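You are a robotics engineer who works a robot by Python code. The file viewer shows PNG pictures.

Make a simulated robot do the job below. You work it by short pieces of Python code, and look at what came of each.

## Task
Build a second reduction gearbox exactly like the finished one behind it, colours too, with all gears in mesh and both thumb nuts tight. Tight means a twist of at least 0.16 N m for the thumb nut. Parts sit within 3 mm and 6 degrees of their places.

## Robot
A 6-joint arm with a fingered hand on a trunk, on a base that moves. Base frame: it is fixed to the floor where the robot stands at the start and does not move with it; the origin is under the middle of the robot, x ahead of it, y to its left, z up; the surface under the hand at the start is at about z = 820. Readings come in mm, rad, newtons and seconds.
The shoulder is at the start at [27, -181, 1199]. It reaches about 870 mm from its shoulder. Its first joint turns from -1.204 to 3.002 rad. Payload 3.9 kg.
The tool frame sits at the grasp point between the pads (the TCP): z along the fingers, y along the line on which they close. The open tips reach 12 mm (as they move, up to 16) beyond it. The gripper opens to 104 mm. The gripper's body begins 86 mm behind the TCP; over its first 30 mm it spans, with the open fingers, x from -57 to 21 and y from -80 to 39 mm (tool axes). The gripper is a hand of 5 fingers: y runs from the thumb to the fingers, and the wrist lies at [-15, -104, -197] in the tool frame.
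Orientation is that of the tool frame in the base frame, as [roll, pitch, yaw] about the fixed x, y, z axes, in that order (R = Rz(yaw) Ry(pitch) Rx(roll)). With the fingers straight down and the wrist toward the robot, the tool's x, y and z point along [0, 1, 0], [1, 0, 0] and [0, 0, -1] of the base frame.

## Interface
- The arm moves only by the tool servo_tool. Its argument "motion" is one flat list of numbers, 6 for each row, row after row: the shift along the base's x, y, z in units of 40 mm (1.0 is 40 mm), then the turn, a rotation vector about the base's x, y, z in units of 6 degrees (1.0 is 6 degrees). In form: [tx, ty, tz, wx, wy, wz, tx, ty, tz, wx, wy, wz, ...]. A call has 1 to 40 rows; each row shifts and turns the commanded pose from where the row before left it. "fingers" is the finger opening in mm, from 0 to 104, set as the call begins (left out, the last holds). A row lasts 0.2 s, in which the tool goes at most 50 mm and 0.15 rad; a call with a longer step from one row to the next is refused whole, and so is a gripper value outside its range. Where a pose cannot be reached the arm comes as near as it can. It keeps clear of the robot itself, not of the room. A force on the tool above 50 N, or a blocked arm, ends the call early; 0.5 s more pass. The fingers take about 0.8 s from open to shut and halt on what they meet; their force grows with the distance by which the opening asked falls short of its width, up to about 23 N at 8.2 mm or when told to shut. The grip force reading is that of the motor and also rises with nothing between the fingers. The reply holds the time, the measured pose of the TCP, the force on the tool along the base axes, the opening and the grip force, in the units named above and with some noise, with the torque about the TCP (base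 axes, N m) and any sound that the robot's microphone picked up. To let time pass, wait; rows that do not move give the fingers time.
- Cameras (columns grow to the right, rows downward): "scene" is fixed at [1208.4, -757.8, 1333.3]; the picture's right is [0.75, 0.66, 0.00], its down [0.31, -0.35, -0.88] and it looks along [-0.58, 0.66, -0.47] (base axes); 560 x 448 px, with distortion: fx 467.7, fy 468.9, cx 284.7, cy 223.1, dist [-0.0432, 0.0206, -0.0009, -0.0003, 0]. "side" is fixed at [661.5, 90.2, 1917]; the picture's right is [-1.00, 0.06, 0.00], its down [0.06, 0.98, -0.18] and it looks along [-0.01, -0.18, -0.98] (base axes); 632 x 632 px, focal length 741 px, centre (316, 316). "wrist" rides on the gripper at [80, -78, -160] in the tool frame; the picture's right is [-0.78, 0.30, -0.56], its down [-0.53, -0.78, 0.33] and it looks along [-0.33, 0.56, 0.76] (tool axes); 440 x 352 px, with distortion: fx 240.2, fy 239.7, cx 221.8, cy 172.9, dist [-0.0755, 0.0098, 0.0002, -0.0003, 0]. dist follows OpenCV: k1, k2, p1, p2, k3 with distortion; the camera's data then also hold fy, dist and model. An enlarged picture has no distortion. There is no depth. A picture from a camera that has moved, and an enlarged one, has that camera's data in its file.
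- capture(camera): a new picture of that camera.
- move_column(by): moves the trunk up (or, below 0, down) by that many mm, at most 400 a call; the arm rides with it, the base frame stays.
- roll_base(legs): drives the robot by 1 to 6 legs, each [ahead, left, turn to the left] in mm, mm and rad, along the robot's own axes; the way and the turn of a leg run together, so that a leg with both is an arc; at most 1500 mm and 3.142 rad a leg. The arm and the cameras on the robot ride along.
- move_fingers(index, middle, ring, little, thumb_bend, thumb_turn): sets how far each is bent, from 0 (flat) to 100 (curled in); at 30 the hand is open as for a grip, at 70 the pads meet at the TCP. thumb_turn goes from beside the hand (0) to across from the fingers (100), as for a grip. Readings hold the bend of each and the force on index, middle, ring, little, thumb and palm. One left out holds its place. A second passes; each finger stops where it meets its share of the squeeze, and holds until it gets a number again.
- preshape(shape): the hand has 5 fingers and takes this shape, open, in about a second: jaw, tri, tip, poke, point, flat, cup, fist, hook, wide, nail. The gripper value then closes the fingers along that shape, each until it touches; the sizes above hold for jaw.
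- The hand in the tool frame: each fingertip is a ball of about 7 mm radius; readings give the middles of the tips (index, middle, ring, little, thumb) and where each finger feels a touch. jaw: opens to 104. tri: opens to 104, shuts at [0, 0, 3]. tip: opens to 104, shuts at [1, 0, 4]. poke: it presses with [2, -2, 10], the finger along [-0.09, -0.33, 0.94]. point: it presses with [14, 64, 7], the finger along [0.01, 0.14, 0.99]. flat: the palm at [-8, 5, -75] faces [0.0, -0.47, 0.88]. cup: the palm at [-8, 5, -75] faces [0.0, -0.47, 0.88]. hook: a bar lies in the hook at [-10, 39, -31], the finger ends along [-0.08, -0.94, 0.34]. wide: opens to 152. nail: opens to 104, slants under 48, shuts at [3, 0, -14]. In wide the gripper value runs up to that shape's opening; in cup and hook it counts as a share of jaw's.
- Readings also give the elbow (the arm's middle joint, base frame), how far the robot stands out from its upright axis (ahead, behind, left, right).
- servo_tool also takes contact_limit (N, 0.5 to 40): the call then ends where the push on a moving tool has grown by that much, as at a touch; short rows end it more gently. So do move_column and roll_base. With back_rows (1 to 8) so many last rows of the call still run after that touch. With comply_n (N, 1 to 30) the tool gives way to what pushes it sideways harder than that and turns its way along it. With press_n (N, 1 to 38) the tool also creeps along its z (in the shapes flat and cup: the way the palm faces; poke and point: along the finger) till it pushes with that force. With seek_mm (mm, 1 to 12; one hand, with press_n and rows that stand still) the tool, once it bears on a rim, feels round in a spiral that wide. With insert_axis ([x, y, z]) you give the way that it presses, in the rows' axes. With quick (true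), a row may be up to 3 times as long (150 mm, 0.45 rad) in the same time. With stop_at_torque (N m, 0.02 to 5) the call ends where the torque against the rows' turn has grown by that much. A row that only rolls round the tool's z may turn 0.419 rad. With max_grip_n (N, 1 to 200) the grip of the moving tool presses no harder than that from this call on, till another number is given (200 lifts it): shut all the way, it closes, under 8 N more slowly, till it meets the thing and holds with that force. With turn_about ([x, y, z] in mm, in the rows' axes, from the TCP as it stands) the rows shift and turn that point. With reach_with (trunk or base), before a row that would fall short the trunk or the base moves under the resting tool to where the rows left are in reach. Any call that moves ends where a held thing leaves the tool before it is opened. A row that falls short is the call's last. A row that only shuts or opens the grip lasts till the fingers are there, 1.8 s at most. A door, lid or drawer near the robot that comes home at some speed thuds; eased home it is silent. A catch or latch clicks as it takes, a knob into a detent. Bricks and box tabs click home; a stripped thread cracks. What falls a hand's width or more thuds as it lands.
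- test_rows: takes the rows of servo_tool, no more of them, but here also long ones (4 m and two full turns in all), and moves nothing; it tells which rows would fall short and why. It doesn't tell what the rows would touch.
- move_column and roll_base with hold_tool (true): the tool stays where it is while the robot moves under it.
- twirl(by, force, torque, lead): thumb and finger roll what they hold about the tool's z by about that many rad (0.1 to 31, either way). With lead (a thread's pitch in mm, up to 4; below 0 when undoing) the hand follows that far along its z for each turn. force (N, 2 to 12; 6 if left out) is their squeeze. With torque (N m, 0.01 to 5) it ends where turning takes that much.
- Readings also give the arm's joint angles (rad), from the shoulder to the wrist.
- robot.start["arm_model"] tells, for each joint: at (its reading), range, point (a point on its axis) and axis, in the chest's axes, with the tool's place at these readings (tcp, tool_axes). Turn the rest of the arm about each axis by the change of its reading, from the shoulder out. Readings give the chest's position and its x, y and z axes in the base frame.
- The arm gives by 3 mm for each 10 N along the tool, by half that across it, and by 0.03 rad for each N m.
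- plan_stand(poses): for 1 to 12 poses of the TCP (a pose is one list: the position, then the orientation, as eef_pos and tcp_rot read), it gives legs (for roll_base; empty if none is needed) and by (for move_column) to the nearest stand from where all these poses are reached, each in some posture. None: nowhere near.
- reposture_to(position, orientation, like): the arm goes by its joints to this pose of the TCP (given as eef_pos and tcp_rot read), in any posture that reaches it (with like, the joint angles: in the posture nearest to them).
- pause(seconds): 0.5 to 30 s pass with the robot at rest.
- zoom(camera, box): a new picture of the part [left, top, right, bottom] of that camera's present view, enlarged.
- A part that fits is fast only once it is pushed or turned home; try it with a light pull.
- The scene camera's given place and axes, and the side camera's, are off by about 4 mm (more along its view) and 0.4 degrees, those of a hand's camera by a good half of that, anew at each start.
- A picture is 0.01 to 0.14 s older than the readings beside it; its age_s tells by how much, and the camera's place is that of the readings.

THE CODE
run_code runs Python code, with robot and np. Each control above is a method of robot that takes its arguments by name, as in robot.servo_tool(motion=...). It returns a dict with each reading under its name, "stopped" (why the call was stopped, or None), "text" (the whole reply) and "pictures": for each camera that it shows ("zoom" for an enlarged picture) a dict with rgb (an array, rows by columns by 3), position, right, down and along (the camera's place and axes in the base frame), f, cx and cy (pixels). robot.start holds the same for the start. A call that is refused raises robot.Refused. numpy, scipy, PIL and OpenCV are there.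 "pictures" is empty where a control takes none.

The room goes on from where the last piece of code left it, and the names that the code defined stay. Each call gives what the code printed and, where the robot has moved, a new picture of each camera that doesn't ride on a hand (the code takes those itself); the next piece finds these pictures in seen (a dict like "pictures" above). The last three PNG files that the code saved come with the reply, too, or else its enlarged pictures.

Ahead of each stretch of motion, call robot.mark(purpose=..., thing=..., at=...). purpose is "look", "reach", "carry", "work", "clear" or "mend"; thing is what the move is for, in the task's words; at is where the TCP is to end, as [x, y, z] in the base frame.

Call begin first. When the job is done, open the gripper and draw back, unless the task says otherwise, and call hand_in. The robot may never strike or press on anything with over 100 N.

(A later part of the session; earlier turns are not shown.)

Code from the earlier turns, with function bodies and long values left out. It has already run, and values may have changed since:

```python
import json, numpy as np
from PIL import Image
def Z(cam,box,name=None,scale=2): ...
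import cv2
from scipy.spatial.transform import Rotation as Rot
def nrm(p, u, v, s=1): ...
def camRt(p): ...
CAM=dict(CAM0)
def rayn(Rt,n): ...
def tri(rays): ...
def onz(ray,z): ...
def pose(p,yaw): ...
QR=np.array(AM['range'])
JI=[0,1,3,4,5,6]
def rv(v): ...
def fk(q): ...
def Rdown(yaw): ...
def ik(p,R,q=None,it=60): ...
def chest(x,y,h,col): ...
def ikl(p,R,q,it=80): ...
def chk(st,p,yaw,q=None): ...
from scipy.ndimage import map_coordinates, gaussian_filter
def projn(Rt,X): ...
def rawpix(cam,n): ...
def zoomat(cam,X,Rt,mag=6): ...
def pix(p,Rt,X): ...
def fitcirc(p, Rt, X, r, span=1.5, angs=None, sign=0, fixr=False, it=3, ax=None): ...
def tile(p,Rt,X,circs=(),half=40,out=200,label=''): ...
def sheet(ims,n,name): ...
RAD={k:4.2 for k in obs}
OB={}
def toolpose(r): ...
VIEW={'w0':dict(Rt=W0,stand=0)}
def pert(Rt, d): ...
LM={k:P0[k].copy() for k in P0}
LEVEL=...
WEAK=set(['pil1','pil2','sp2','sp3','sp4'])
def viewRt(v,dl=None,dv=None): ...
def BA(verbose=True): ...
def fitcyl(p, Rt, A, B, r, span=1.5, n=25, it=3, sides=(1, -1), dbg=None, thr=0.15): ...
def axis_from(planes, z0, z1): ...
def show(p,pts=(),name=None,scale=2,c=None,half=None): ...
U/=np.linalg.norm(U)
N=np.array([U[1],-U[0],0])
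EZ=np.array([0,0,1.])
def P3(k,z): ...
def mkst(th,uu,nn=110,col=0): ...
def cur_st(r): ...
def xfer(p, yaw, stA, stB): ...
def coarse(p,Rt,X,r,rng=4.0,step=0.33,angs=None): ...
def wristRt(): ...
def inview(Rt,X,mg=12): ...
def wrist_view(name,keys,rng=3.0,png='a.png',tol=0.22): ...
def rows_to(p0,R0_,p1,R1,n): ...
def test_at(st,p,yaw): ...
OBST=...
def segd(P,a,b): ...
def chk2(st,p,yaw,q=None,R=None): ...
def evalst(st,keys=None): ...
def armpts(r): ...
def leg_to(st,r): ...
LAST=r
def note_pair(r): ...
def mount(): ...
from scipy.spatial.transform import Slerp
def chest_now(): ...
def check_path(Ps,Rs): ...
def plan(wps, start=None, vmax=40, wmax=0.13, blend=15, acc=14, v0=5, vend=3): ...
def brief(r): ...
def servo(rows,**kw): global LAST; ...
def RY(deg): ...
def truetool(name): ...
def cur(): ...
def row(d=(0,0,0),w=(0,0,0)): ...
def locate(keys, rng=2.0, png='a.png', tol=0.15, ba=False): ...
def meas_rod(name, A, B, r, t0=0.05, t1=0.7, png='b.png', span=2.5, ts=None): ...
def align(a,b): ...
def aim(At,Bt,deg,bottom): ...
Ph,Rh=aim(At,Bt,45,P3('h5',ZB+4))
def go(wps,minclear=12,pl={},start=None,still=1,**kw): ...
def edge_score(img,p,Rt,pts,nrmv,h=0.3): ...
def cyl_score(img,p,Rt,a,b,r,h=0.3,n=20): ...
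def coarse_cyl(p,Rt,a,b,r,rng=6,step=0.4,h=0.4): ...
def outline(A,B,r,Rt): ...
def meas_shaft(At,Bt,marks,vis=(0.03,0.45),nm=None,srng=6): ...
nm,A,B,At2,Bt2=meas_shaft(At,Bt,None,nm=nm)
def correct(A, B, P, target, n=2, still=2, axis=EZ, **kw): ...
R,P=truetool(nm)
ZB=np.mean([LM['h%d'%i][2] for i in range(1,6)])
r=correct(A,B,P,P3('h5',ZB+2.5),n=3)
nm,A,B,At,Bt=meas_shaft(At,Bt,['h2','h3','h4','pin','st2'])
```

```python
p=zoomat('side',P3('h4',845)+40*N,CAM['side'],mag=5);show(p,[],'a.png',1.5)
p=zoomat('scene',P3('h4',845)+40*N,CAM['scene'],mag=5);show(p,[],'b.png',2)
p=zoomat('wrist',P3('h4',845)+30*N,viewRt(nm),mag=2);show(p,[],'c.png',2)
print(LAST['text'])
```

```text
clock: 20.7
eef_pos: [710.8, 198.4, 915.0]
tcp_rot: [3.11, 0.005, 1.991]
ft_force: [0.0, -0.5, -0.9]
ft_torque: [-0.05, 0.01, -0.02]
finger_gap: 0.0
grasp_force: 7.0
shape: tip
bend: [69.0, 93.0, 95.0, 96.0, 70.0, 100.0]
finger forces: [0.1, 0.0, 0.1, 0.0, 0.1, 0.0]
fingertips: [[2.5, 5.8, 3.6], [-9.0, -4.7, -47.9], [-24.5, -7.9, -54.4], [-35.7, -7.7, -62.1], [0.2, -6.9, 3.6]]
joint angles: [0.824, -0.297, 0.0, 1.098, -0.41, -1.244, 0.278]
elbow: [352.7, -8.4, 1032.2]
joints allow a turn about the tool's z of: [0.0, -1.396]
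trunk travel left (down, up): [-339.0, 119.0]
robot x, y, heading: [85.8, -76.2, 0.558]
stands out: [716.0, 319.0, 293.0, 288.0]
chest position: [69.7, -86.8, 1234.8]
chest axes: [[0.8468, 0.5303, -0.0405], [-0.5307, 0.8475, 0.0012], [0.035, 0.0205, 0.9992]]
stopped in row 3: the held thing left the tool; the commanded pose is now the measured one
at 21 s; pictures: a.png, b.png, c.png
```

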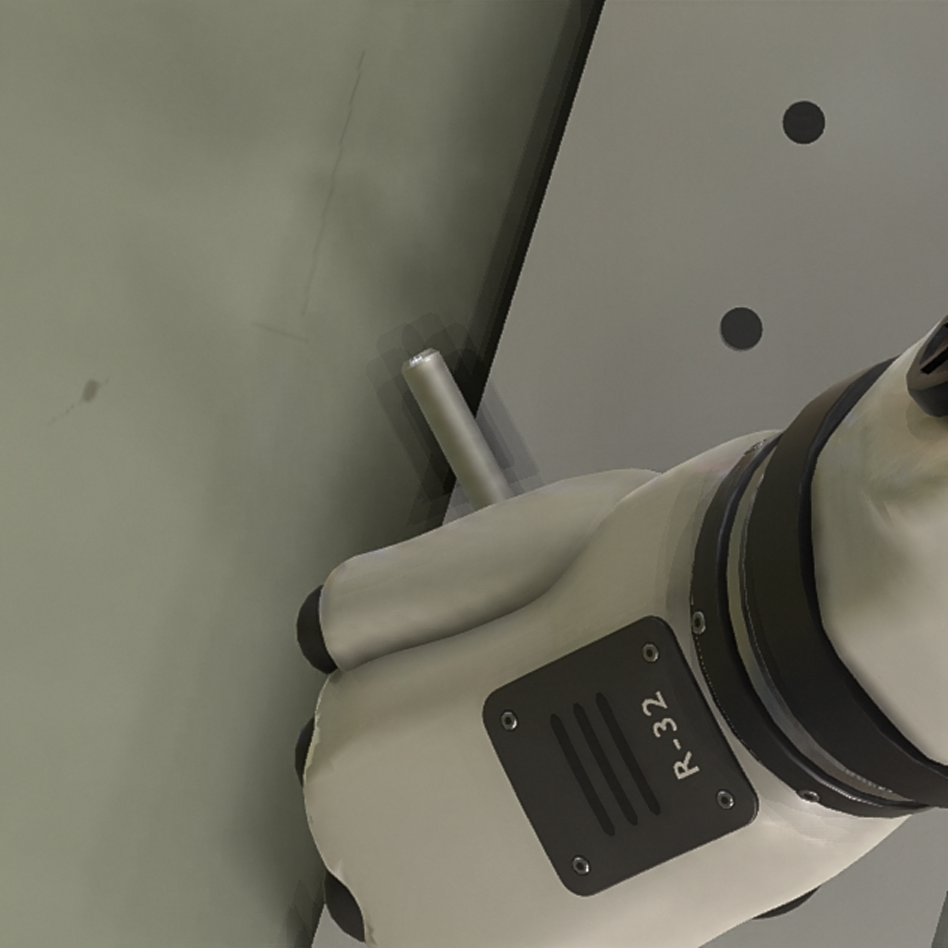

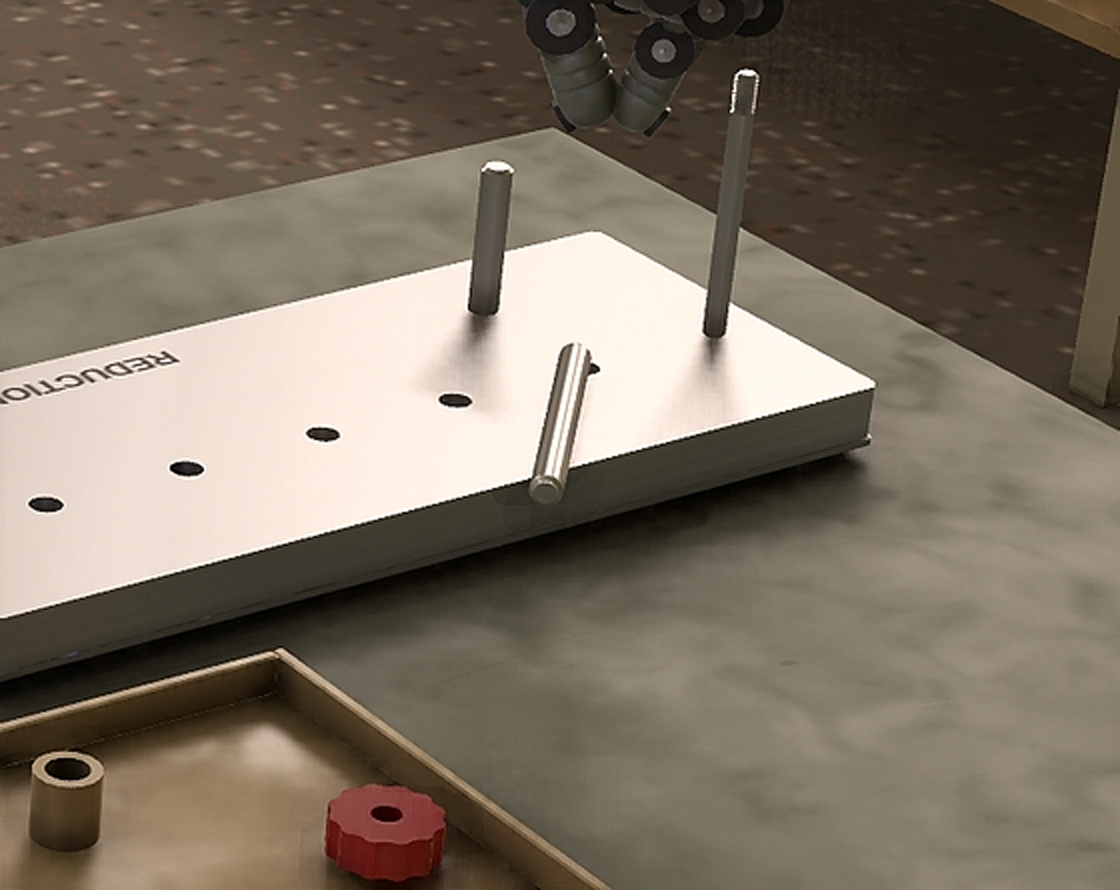

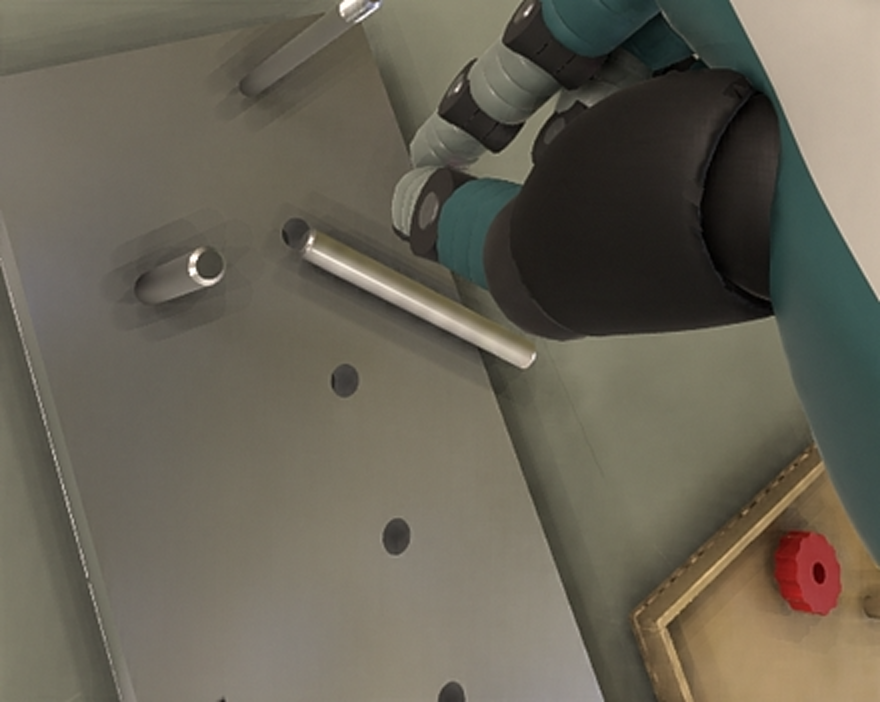

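```python
keys=BA(False)
Rg=RY(30);G=P3('sh4',895.8)
robot.mark(purpose='reach',thing='second shaft',at=[float(v) for v in G])
R,P=cur()
r=go([(P+[0,0,35]+20*N-20*U,R),(G+[0,0,45],Rg)],pl=dict(blend=25),fingers=60,still=0)
r=robot.preshape(shape='tri');LAST=r;brief(r);print(r['fingertips'])
R,P=cur()
p=zoomat('scene',P,CAM['scene']);show(p,list(pix(p,CAM['scene'],np.array([P+R@f for f in r['fingertips']]))),'b.png',2);
```

```text
t 23.4 stop None pos [709.8, -99.4, 942.9] F [0.1, 0.1, 0.3] T [0.03, 0.02, -0.01] gap 58.6 grip 0.0 ff [0.0, 0.1, 0.0, 0.0, 0.0, 0.1]
    ["joints allow a turn about the tool's z of: [1.222, -1.745]"]
   rows 12 margin 0.12 clear 23 off [-1.44  0.36  2.21] [-3.84  5.   -0.27]
t 24.3 stop None pos [709.5, -99.4, 942.5] F [-1.0, 0.0, -0.5] T [-0.02, -0.02, -0.02] gap 95.8 grip 0.1 ff [0.0, 0.1, 0.0, 0.1, 0.1, 0.1]
[[9.1, 54.5, 4.0], [-9.4, 53.0, 5.2], [-24.5, -7.9, -54.4], [-35.7, -7.7, -62.1], [-0.3, -58.4, 1.9]]
at 25 s; pictures: scene, side, b.png
```

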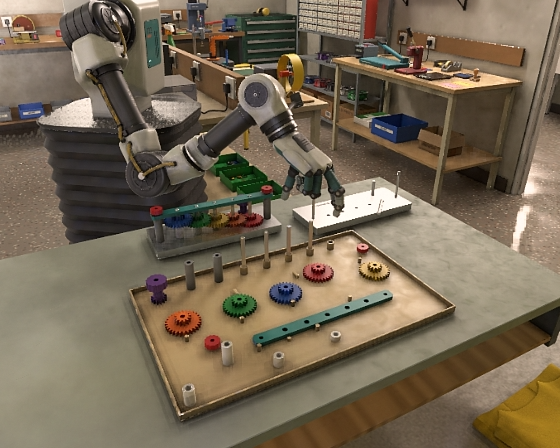

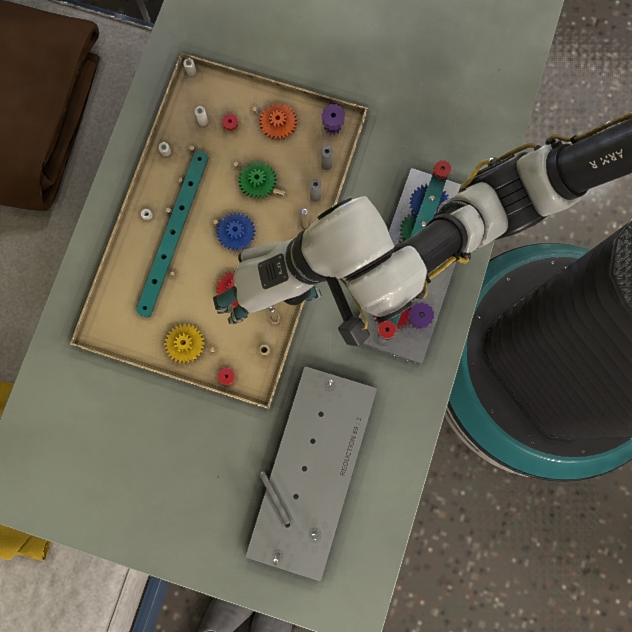

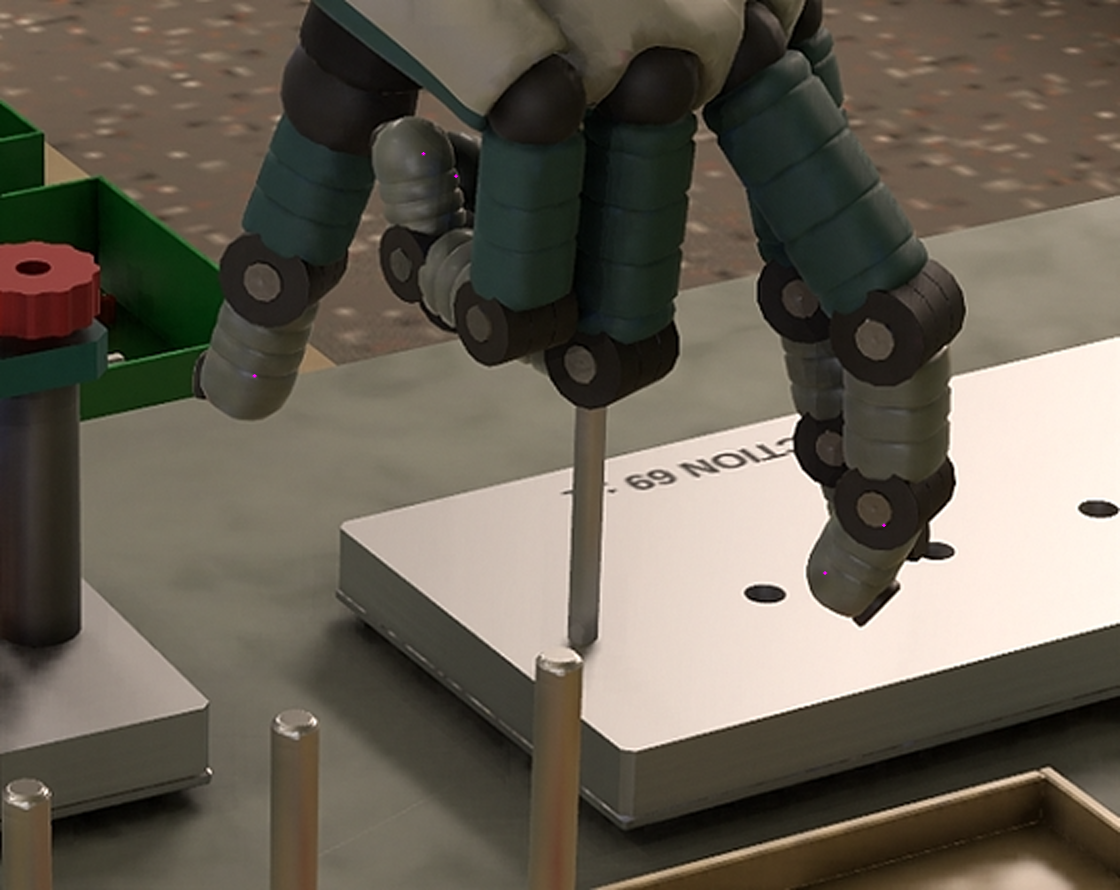

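```python
nm=locate(['h1','nut2','yellow','red','blue','sh4','sh3']);R,P=truetool(nm);print(P,cur()[1])
r=go([(G+[0,0,25],Rg),(G,Rg)],start=(R,P),pl=dict(vmax=20,blend=8),fingers=18,still=2);print(r['fingertips'])
nm=locate(['h1','nut2','yellow','red','blue','sh4','sh3']);R,P=truetool(nm);print(P,R.T@(LM['sh4']-P))
p=zoomat('wrist',G-[0,0,5],viewRt(nm),mag=4);show(p,list(pix(p,viewRt(nm),np.array([LM['sh4']]+[P+R@f for f in r['fingertips']]))),'b.png',2)
p=zoomat('scene',G,CAM['scene']);show(p,list(pix(p,CAM['scene'],np.array([P+R@f for f in r['fingertips']]))),'c.png',2);
```

```text
view w14 ['nut2', 'yellow', 'red', 'sh4'] d [ 0.01  0.8   0.25 -0.13  1.09  0.77] res mm 0.04
[710.67 -99.36 942.48] [710.25 -99.01 942.66]
Traceback (most recent call last):
  File "code38", line 3, in <module>
    r=go([(G+[0,0,25],Rg),(G,Rg)],start=(R,P),pl=dict(vmax=20,blend=8),fingers=18,still=2);print(r['fingertips'])
  File "code33", line 16, in go
    if cm<minclear or not t.startswith('every row'): raise RuntimeError('path: margin %s clear %s err %s %s'%(mm,cm,em,t))
                                                     ^^^^^^^^^^^^^^^^^^^^^^^^^^^^^^^^^^^^^^^^^^^^^^^^^^^^^^^^^^^^^^^^^^^^^
RuntimeError: path: margin 0.34 clear 11 err 0.1 every row is in reach
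at 25 s; pictures: scene, side, a.png
```

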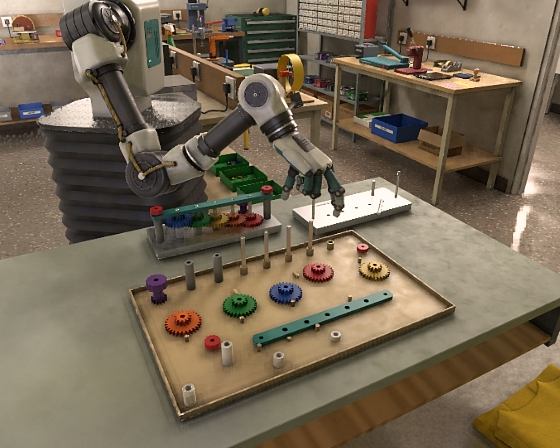

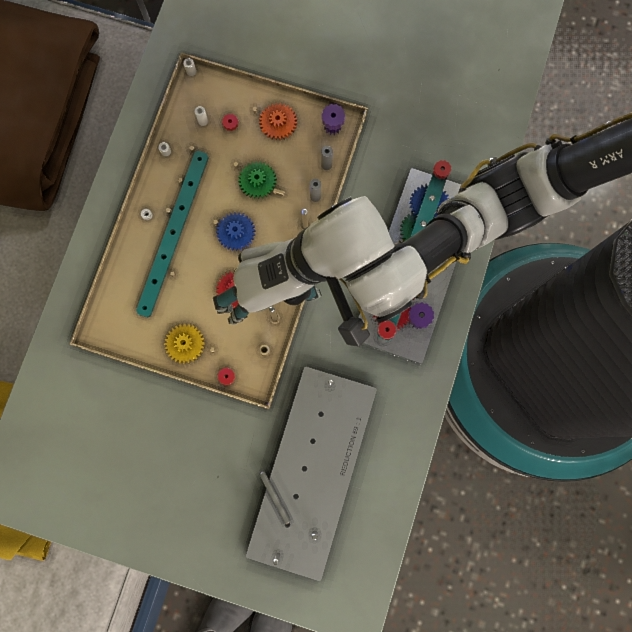

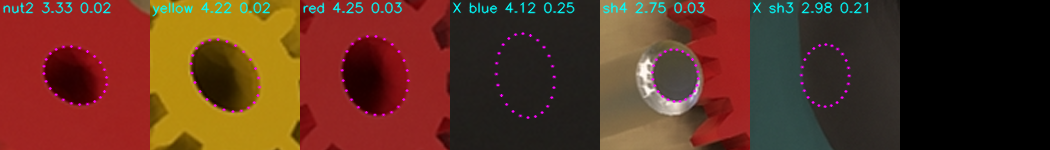

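```python
def reach_tab(p,degs,Rf=None):
    out=[]
    for dg in degs:
        R1=RY(dg) if Rf is None else Rf(dg);Rc_,Pc_=cur0
        s=Slerp([0,1],Rot.from_matrix([Rc_,R1]));ts=np.linspace(0,1,6)[1:]
        c,Rc=chest_now();q=np.array(LAST['joint angles'])
        for t in ts: q,e,pts=ikl(Rc.T@(Pc_+(np.array(p)-Pc_)*t-c),Rc.T@s(t).as_matrix(),q)
        m=np.minimum(q-QR[:,0],QR[:,1]-q)[JI];W=pts@Rc.T+c;w5=W[3]+(Rc@fk(q)[3][3])*206
        cl=min(segd(OBST,W[1],W[2])-50,segd(OBST,W[2],W[3])-58,segd(OBST,W[3],w5)-48,np.hypot(max(410-W[2]@N,0),W[2][2]-820)-60)
        out.append('%d: m%.2f(j%d) c%d%s'%(dg,m.min(),m.argmin(),cl,' E%d'%e if e>1 else ''))
    return out
cur0=cur()
for k in['sh4','sh3','sh2','sh1']:
    print(k,reach_tab(P3(k,896),[-30,-15,0,15,30,45,60]));print('    hi',reach_tab(P3(k,940),[-30,-15,0,15,30,45,60]))
```

```text
sh4 ['-30: m0.20(j4) c33', '-15: m0.29(j4) c31', '0: m0.36(j4) c27', '15: m0.42(j4) c19', '30: m0.47(j4) c10', '45: m0.53(j4) c7', '60: m0.57(j4) c10']
    hi ['-30: m0.11(j4) c45', '-15: m0.19(j4) c41', '0: m0.25(j4) c36', '15: m0.30(j4) c29', '30: m0.35(j4) c22', '45: m0.41(j4) c16', '60: m0.47(j4) c18']
sh3 ['-30: m0.14(j4) c20', '-15: m0.23(j4) c19', '0: m0.31(j4) c15', '15: m0.39(j4) c9', '30: m0.49(j4) c6', '45: m0.55(j2) c16', '60: m0.58(j2) c40']
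    hi ['-30: m0.04(j4) c30', '-15: m0.12(j4) c27', '0: m0.19(j4) c23', '15: m0.26(j4) c18', '30: m0.37(j4) c16', '45: m0.49(j2) c39', '60: m0.52(j2) c69']
sh2 ['-30: m0.09(j4) c8', '-15: m0.19(j4) c8', '0: m0.29(j4) c6', '15: m0.43(j4) c11', '30: m0.45(j2) c45', '45: m0.46(j2) c87', '60: m0.50(j2) c115']
    hi ['-30: m-0.02(j4) c18', '-15: m0.07(j4) c17', '0: m0.17(j4) c16', '15: m0.31(j4) c30', '30: m0.38(j2) c80', '45: m0.39(j2) c140', '60: m0.44(j2) c183 E3']
sh1 ['-30: m0.05(j4) c2', '-15: m0.18(j4) c6', '0: m0.35(j4) c34', '15: m0.38(j2) c83', '30: m0.38(j2) c33 E25', '45: m0.37(j2) c161 E101', '60: m0.42(j2) c58 E96']
    hi ['-30: m-0.07(j4) c13', '-15: m0.05(j4) c20', '0: m0.24(j4) c62', '15: m0.29(j2) c111 E10', '30: m0.28(j2) c201 E74', '45: m0.29(j2) c91 E130', '60: m0.36(j2) c100 E119']
at 25 s; pictures: none, as the robot has not moved
```

```python
Rg=RY(0);R,P=truetool(nm)
r=go([(G+[0,0,22],Rg),(G,Rg)],start=(R,P),pl=dict(vmax=36,blend=8),fingers=20,still=2);print(r['fingertips'])
nm=locate(['h1','nut2','yellow','red','blue','sh4','sh3']);R,P=truetool(nm);print(P,R.T@(LM['sh4']-P))
p=zoomat('wrist',G-[0,0,5],viewRt(nm),mag=4);show(p,list(pix(p,viewRt(nm),np.array([LM['sh4']]+[P+R@f for f in r['fingertips']]))),'b.png',2)
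p=zoomat('scene',G,CAM['scene']);show(p,list(pix(p,CAM['scene'],np.array([P+R@f for f in r['fingertips']]))),'c.png',2);
```

```text
t 26.9 stop None pos [711.6, -99.3, 894.7] F [-0.5, -0.6, -0.3] T [-0.02, -0.03, -0.01] gap 21.6 grip 0.0 ff [0.1, 0.1, 0.0, 0.1, 0.1, 0.0]
    ['mean force: [-0.06, 0.03, -0.38]', "joints allow a turn about the tool's z of: [0.873, -2.443]"]
   rows 10 margin 0.31 clear 24 off [ 0.13 -0.22 -1.3 ] [ 4.38 -5.96 -3.58]
[[7.6, 16.4, 3.5], [-8.4, 17.3, 4.3], [-24.5, -7.9, -54.4], [-35.7, -7.7, -62.1], [-0.1, -17.6, 3.1]]
   view w15 ['nut2', 'yellow', 'sh4'] d [ 0.28  1.02 -0.44  0.09 -0.15 -1.99] res mm 0.07
[ 711.43 -100.2   894.46] [  0.97   0.23 -10.03]
at 27 s; pictures: scene, side, a.png, b.png, c.png
```

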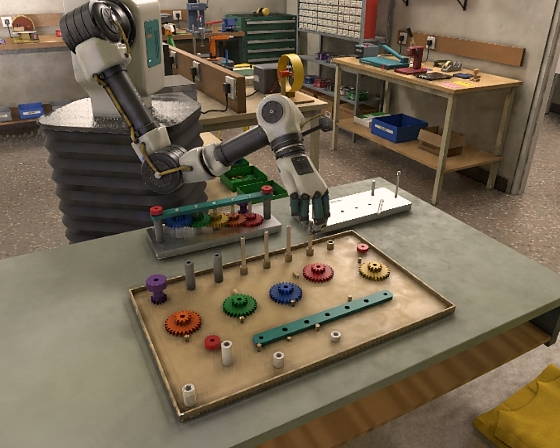

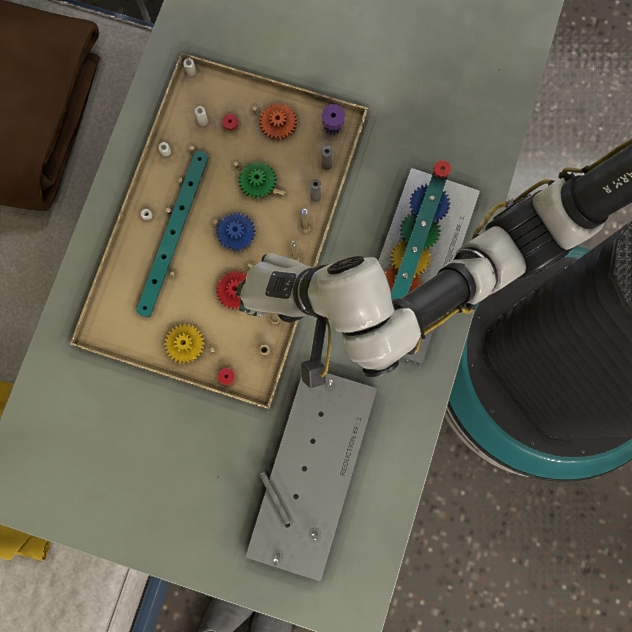

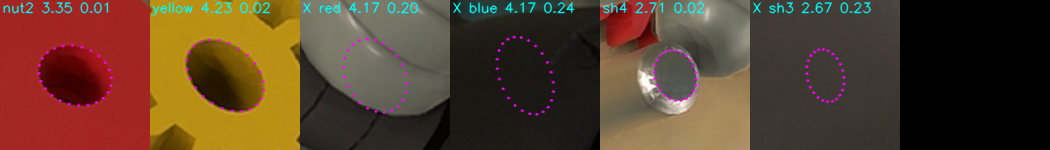

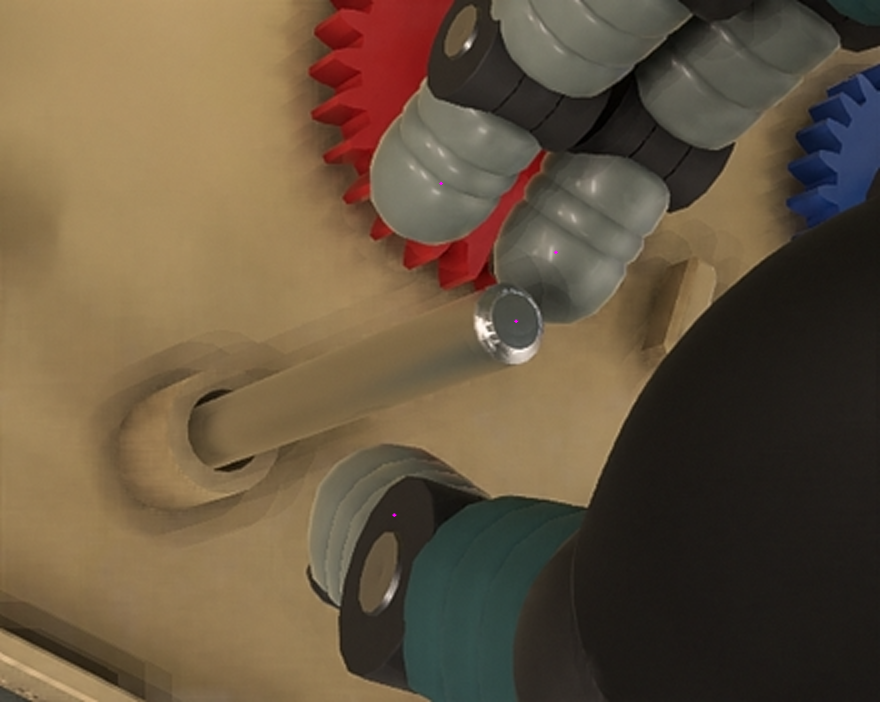

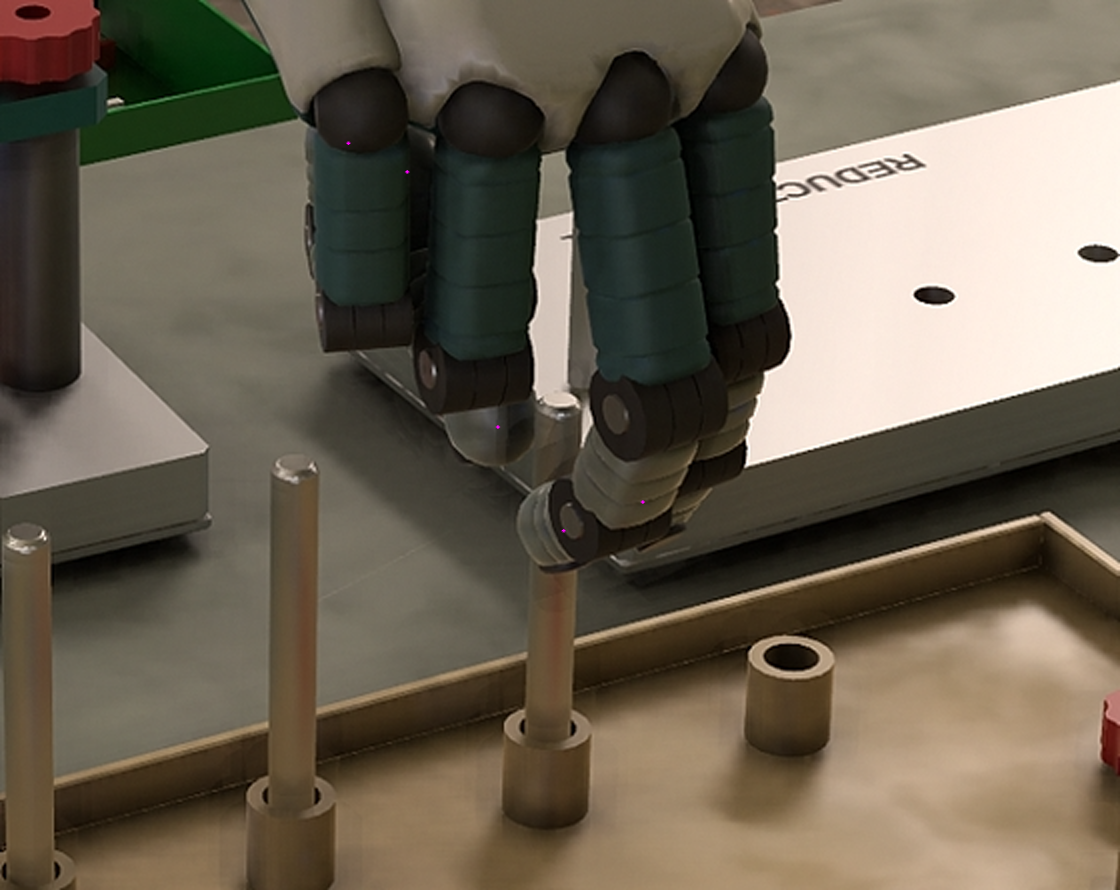

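```python
d=R@np.array([1.3,-1.3,0])
r=servo(row(d)+row(),fingers=13);print(r['fingertips'])
r=servo(row()+row(),fingers=0,max_grip_n=8);print(r['fingertips'])
r=robot.pause(seconds=2);LAST=r;brief(r);print(r['fingertips'])
for k in[k for k in OB if k[0]=='sh4']: OB.pop(k)
R,P=cur();At,Bt=R.T@(P3('sh4',824.8)-P),R.T@(P3('sh4',904.8)-P)
nm,A,B,At,Bt=meas_shaft(At,Bt,['h1','nut2','yellow'],vis=(0.3,0.55),srng=2)
```

```text
t 27.8 stop None pos [710.7, -97.4, 894.0] F [-0.6, -0.2, 0.3] T [-0.01, -0.02, 0.02] gap 16.9 grip 10.6 ff [0.0, 0.0, 0.1, 0.1, 0.0, 0.0]
    ["joints allow a turn about the tool's z of: [0.873, -2.443]"]
[[7.6, 13.0, 3.1], [-8.6, 11.9, 2.0], [-24.6, -6.5, -56.0], [-36.3, -8.3, -63.1], [0.0, -11.2, 1.5]]
t 29.1 stop None pos [710.7, -97.6, 893.8] F [-0.9, 0.1, 0.3] T [-0.01, 0.0, -0.01] gap 0.3 grip 5.3 ff [2.9, 2.4, 0.1, 0.0, 2.7, 0.1]
    ['mean force: [-0.16, -0.22, 0.1]', 'touch: [[4.0, 6.9, 1.7], [-4.1, 6.3, -0.1], -, -, [-0.4, 2.4, 2.0]]', "joints allow a turn about the tool's z of: [0.873, -2.443]"]
[[8.7, 5.7, 2.6], [-10.1, 3.3, 1.8], [-24.7, -7.5, -59.0], [-35.7, -6.8, -65.1], [0.0, -3.0, 0.5]]
t 31.1 stop None pos [710.6, -97.5, 894.2] F [-0.1, 0.3, 0.8] T [0.01, 0.0, 0.01] gap 0.0 grip 5.4 ff [2.5, 2.2, 0.0, 0.0, 2.8, 0.0]
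    ['mean force: [-0.34, 0.42, 0.23]', 'touch: [[3.8, 7.0, 1.5], [-3.3, 7.1, -0.1], -, -, [0.3, 2.8, 3.3]]']
[[9.3, 5.8, 4.6], [-10.0, 1.3, 2.8], [-25.0, -4.2, -65.1], [-36.6, -5.5, -70.0], [0.7, -3.5, 2.2]]
   view w16 ['nut2', 'yellow'] d [ 1.04  0.86  0.02 -0.49  0.98 -0.06] res mm 0.02
    bottom [ 713.5  -100.5   846.18] top [709.72 -87.22 924.98] lean deg [-2.71  9.51] fits 0.04 0.16 0.15 in tool [-1.44  3.71 48.77] [ 10.02  -4.28 -30.  ]
at 31 s; pictures: scene, side, a.png, b.png
```

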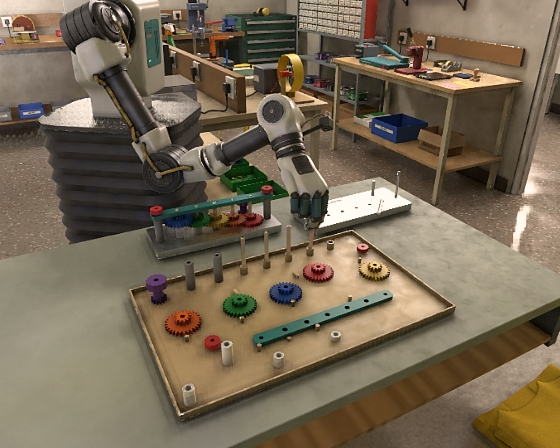

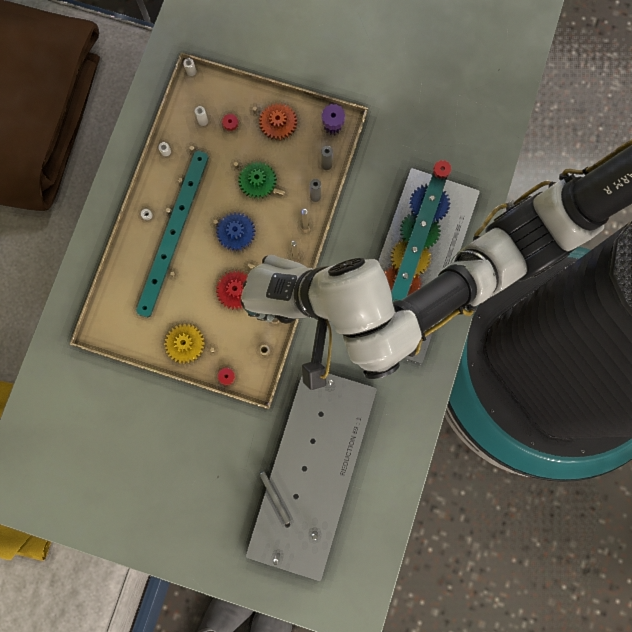

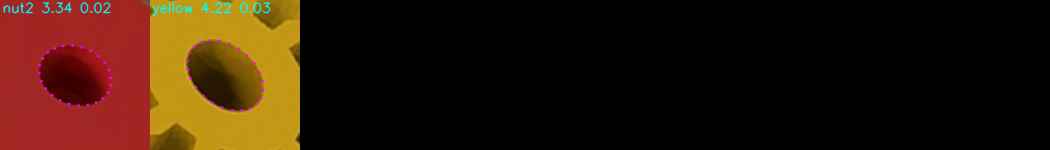

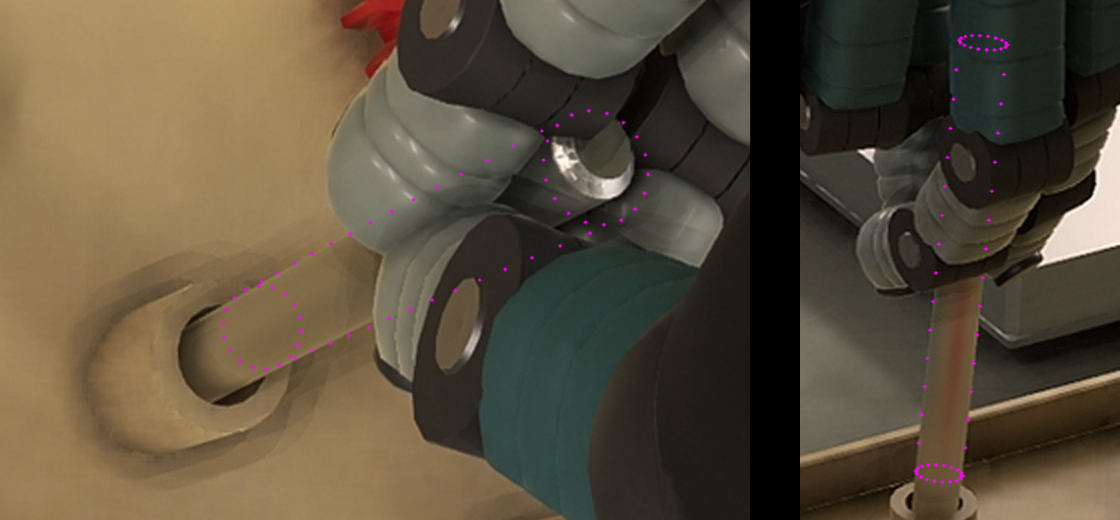

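```python
robot.mark(purpose='mend',thing='grip on the second shaft',at=[float(v) for v in cur()[1]])
r=servo(row()+row(),fingers=16);print(r['fingertips'])
R,P=cur();p=zoomat('wrist',G-[0,0,5],viewRt(nm),mag=4);im1=show(p,[],None,1.3)
r=servo(row()*3,fingers=1.5,max_grip_n=2.5);print(r['fingertips'])
p=zoomat('wrist',G-[0,0,5],viewRt(nm),mag=4);im2=show(p,[],None,1.3)
Image.fromarray(np.hstack([im1,im2])).save('a.png')
```

```text
t 32.2 stop None pos [710.8, -97.6, 894.2] F [1.2, -0.1, -0.5] T [-0.02, 0.0, 0.03] gap 17.5 grip 0.0 ff [0.0, 0.1, 0.1, 0.0, 0.1, 0.0]
    ['mean force: [-0.31, 0.24, 0.0]', "joints allow a turn about the tool's z of: [0.873, -2.443]"]
[[8.5, 15.0, 4.2], [-9.5, 16.2, 3.1], [-25.1, -6.2, -55.0], [-36.3, -8.6, -62.0], [-0.5, -13.8, 2.9]]
t 33.9 stop None pos [710.6, -97.5, 894.3] F [-0.2, 0.1, 0.3] T [-0.01, 0.03, 0.0] gap 0.0 grip 3.1 ff [2.8, 1.9, 0.0, 0.1, 2.8, 0.0]
    ['mean force: [0.07, 0.02, 0.19]', 'touch: [[4.2, 4.4, 4.4], [-3.1, 2.6, 3.5], -, -, [0.1, -1.7, 3.5]]', "joints allow a turn about the tool's z of: [0.873, -2.443]"]
[[8.8, 6.8, 4.6], [-8.4, 2.2, 3.5], [-25.1, -6.7, -58.4], [-36.6, -7.0, -64.7], [0.6, -8.3, 3.0]]
at 34 s; pictures: scene, side, a.png
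```

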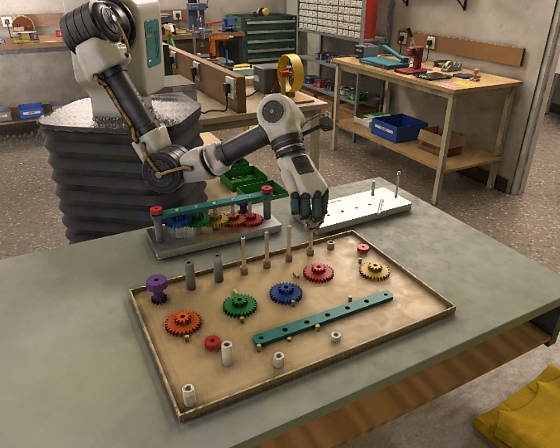

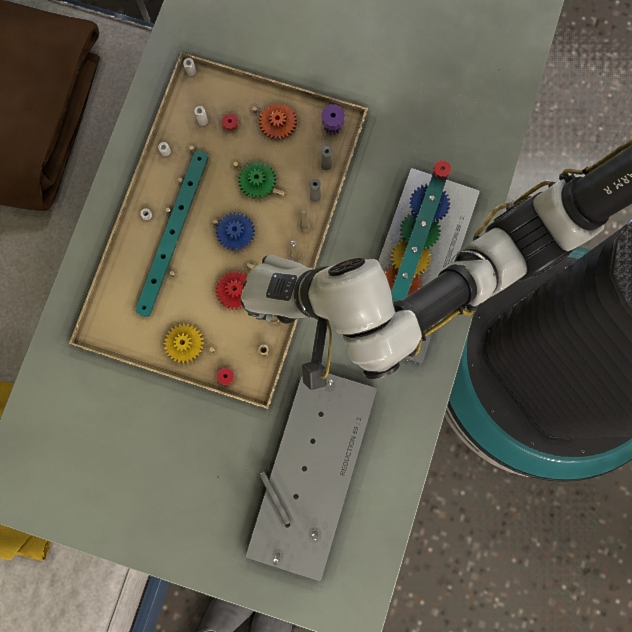

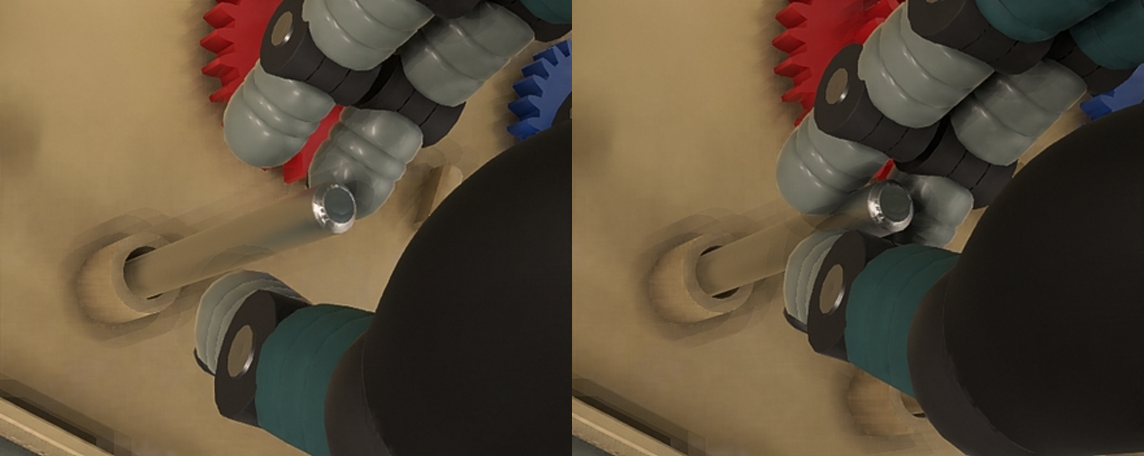

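```python
def remeasure(keys,cams=('side','scene'),png='a.png',rng=5):
    out={};ims=[]
    for k in keys:
        for cam in cams:
            p=zoomat(cam,LM[k],CAM[cam]);Xc=coarse(p,CAM[cam],LM[k],RAD[k],rng);X,r,e=fitcirc(p,CAM[cam],Xc,RAD[k],span=0.8)
            ims.append(tile(p,CAM[cam],X,[(X,r)],half=26,out=120,label='%s %.2f'%(k,r)))
            if abs(r-RAD[k])<0.25 and e<0.1: out.setdefault(k,[]).append(X)
        if k in out: print(k,[np.round((X-LM[k])[:2],2).tolist() for X in out[k]])
    if png: sheet(ims,10,png)
    return out
o=remeasure(['purple','orange','nut1','green','blue','yellow','nut2','br0','br6','h1','h3','mn1'])
p=zoomat('side',LM['sh2'],CAM['side'],mag=4);show(p,[],'b.png',1.5)
p=zoomat('scene',LM['sh3']-[0,0,30],CAM['scene'],mag=5);show(p,[],'c.png',2);
```

```text
purple [[0.41, 0.06], [0.32, 0.07]]
orange [[0.34, -0.1], [0.42, -0.12]]
nut1 [[0.4, -0.24], [0.38, -0.24]]
green [[0.56, -0.13], [0.57, -0.2]]
blue [[0.65, -0.22], [0.63, -0.18]]
yellow [[1.0, -0.39], [0.97, -0.38]]
nut2 [[1.34, -0.39], [1.31, -0.29]]
br0 [[0.38, -0.3], [0.4, -0.37]]
br6 [[1.11, -0.62], [1.06, -0.59]]
h1 [[0.07, 0.28], [0.05, 0.04]]
h3 [[-0.05, -0.03]]
mn1 [[0.02, 0.0]]
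at 34 s; pictures: a.png, b.png, c.png
```

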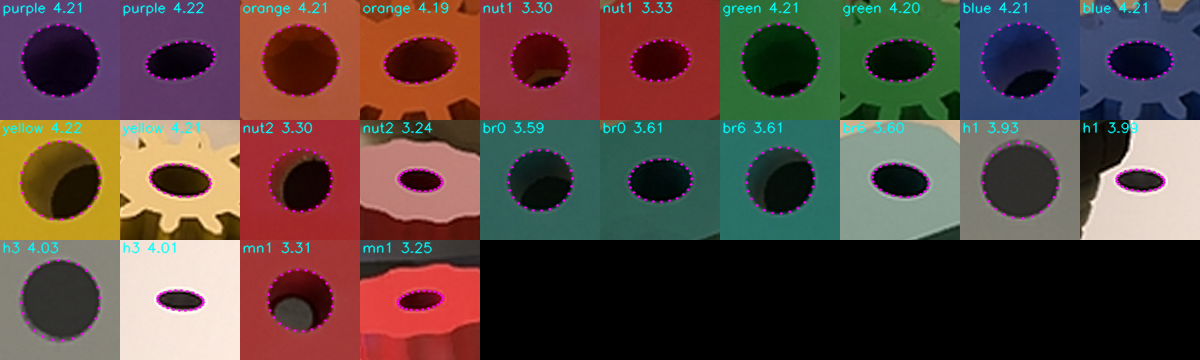

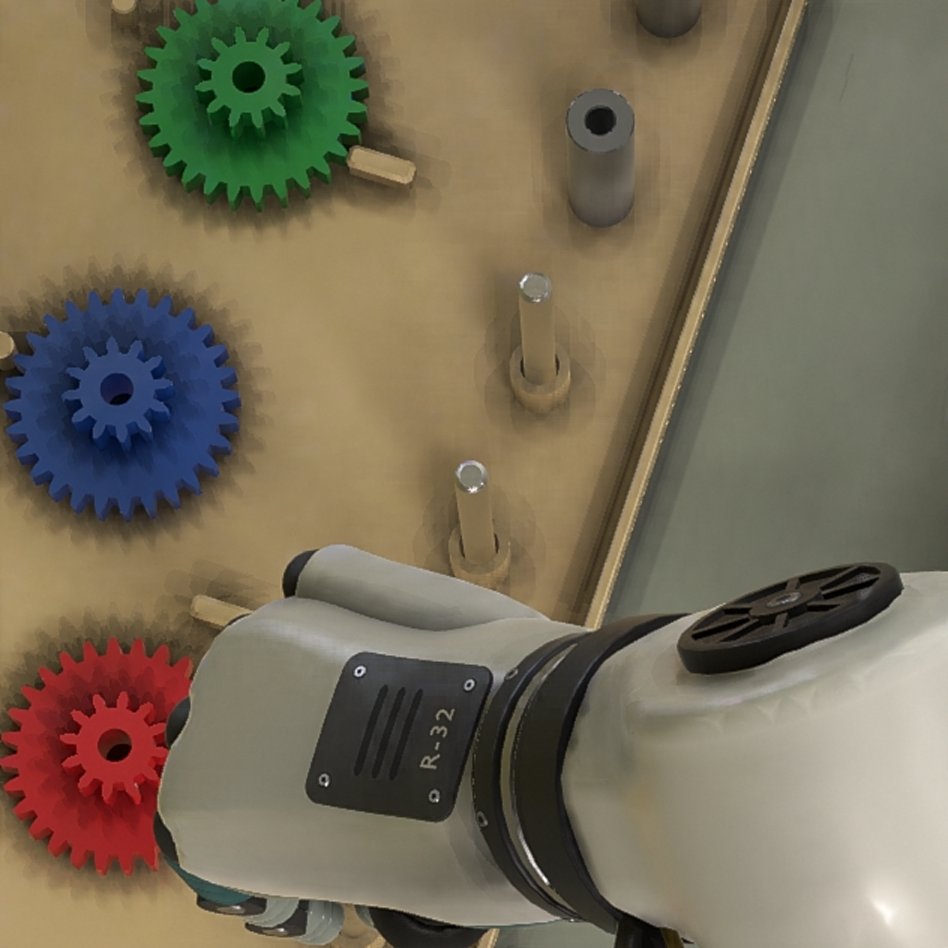

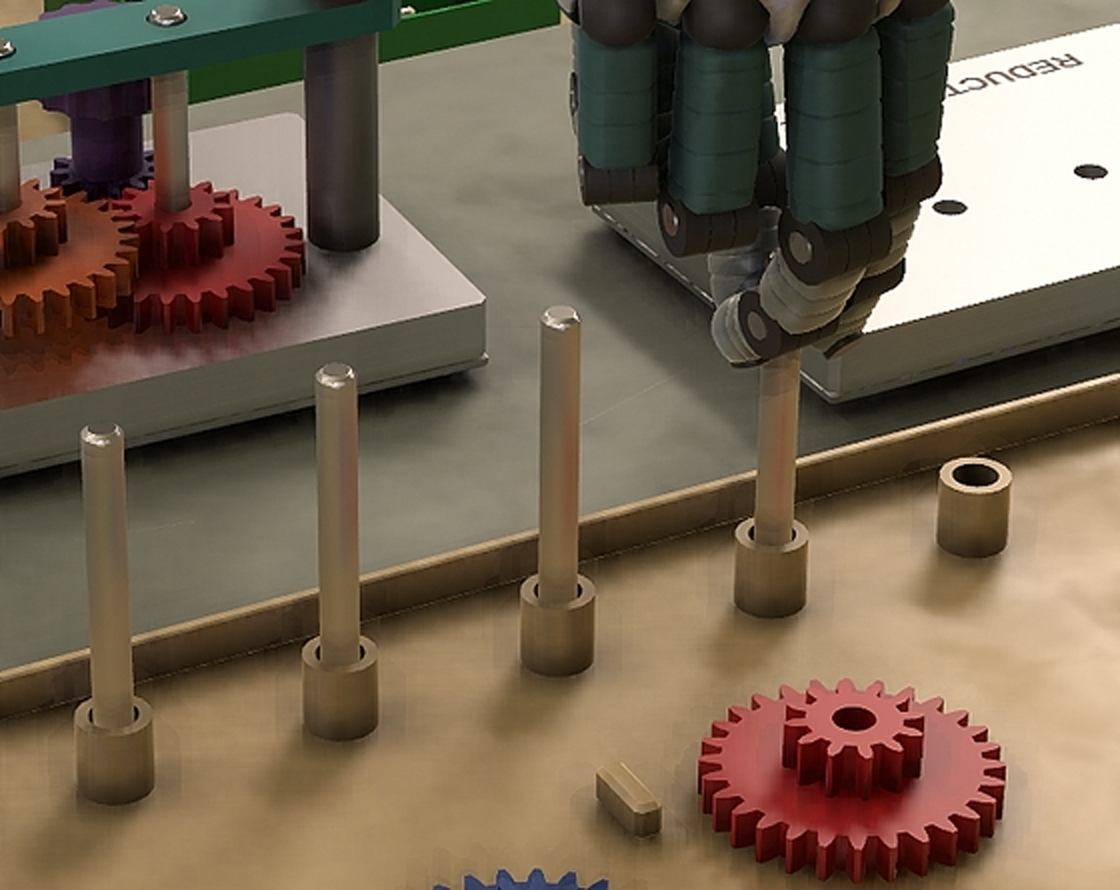

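```python
TRAY=['purple','pil1','pil2','orange','green','nut1','sp1','sp2','sp3','sp4','blue','red','yellow','nut2','sh1','sh2','sh3','sh4','sh5']+['br%d'%i for i in range(7)]
for (k,v) in list(OB):
    if k in TRAY:
        n=OB.pop((k,v))
        if v not in('w16',): OB[k+'_0',v]=n;LM[k+'_0']=LM[k].copy()
for k in list(WEAK): WEAK.add(k+'_0')
LEVEL=[[k+'_0' if k in TRAY else k for k in g] for g in LEVEL]
def rigid2(src,dst):
    a,b=src.mean(0),dst.mean(0);S=(src-a)[:,:2];T=(dst-b)[:,:2];th=np.arctan2((S[:,0]*T[:,1]-S[:,1]*T[:,0]).sum(),(S*T).sum());Rz=rv([0,0,th])
    return lambda X:Rz@(X-a)+np.r_[b[:2],a[2]],th
def update_tray(keys=['purple','orange','nut1','green','blue','yellow','nut2','br0','br6']):
    o=remeasure(keys,cams=('side',),png=None);ks=list(o)
    f,th=rigid2(np.array([LM[k] for k in ks]),np.array([o[k][0] for k in ks]))
    for k in TRAY: LM[k]=f(LM[k])
update_tray()
R,P=cur();At,Bt=R.T@(P3('sh4',824.8)-P),R.T@(P3('sh4',904.8)-P);print(At,Bt)
Ph,Rh=aim(At,At-[0,0,80],45,P3('h4',ZB+8))
robot.mark(purpose='carry',thing='second shaft into the base plate',at=[float(v) for v in Ph-[0,0,22]])
r=go([(P+[0,0,46],R),(Ph+[0,0,20]+45*N-20*U,Rh),(Ph+[0,0,16],Rh),(Ph,Rh)],pl=dict(blend=12,vmax=36),still=2);print(r['fingertips'])
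nm,A,B,At,Bt=meas_shaft(At,Bt,['h2','h3','h4','pin','st2']);print(LM['h4']-A)
```

```text
purple [[0.41, 0.06]]
orange [[0.34, -0.1]]
nut1 [[0.4, -0.25]]
green [[0.56, -0.13]]
blue [[0.64, -0.23]]
yellow [[1.0, -0.39]]
nut2 [[1.34, -0.39]]
br0 [[0.38, -0.3]]
br6 [[1.11, -0.62]]
[-1.89  2.48 69.73] [ -1.37   2.85 -10.27]
t 36.9 stop None pos [692.9, 158.3, 918.7] F [-0.1, -0.3, -0.3] T [-0.02, 0.01, -0.04] gap 0.0 grip 2.5 ff [2.6, 2.4, 0.0, 0.0, 2.2, 0.0]
    ['mean force: [-0.03, 0.4, -0.75]', 'touch: [[3.7, 4.2, 4.7], [-2.8, 2.5, 2.4], -, -, [-0.2, -0.9, 3.1]]', "joints allow a turn about the tool's z of: [0.0, -1.571]"]
   rows 15 margin 0.13 clear 29 off [ 0.73 -1.3   0.31] [-1.51 -0.76  1.13]
[[8.8, 6.8, 4.6], [-8.4, 2.2, 3.5], [-24.7, -6.6, -59.4], [-37.4, -6.9, -64.9], [0.6, -8.3, 3.0]]
   view w17 ['h2', 'h3', 'h4', 'pin', 'st2'] d [ 0.15  0.85  0.04  0.26  0.12 -1.28] res mm 0.11
    bottom [696.16 157.56 848.06] top [695.12 161.28 927.97] lean deg [-0.75  2.66] fits 0.08 0.06 0.01 in tool [-1.84  1.54 70.18] [ 1.81  2.18 -9.73]
[-0.34  1.94 -7.35]
at 37 s; pictures: scene, side, a.png, b.png
```

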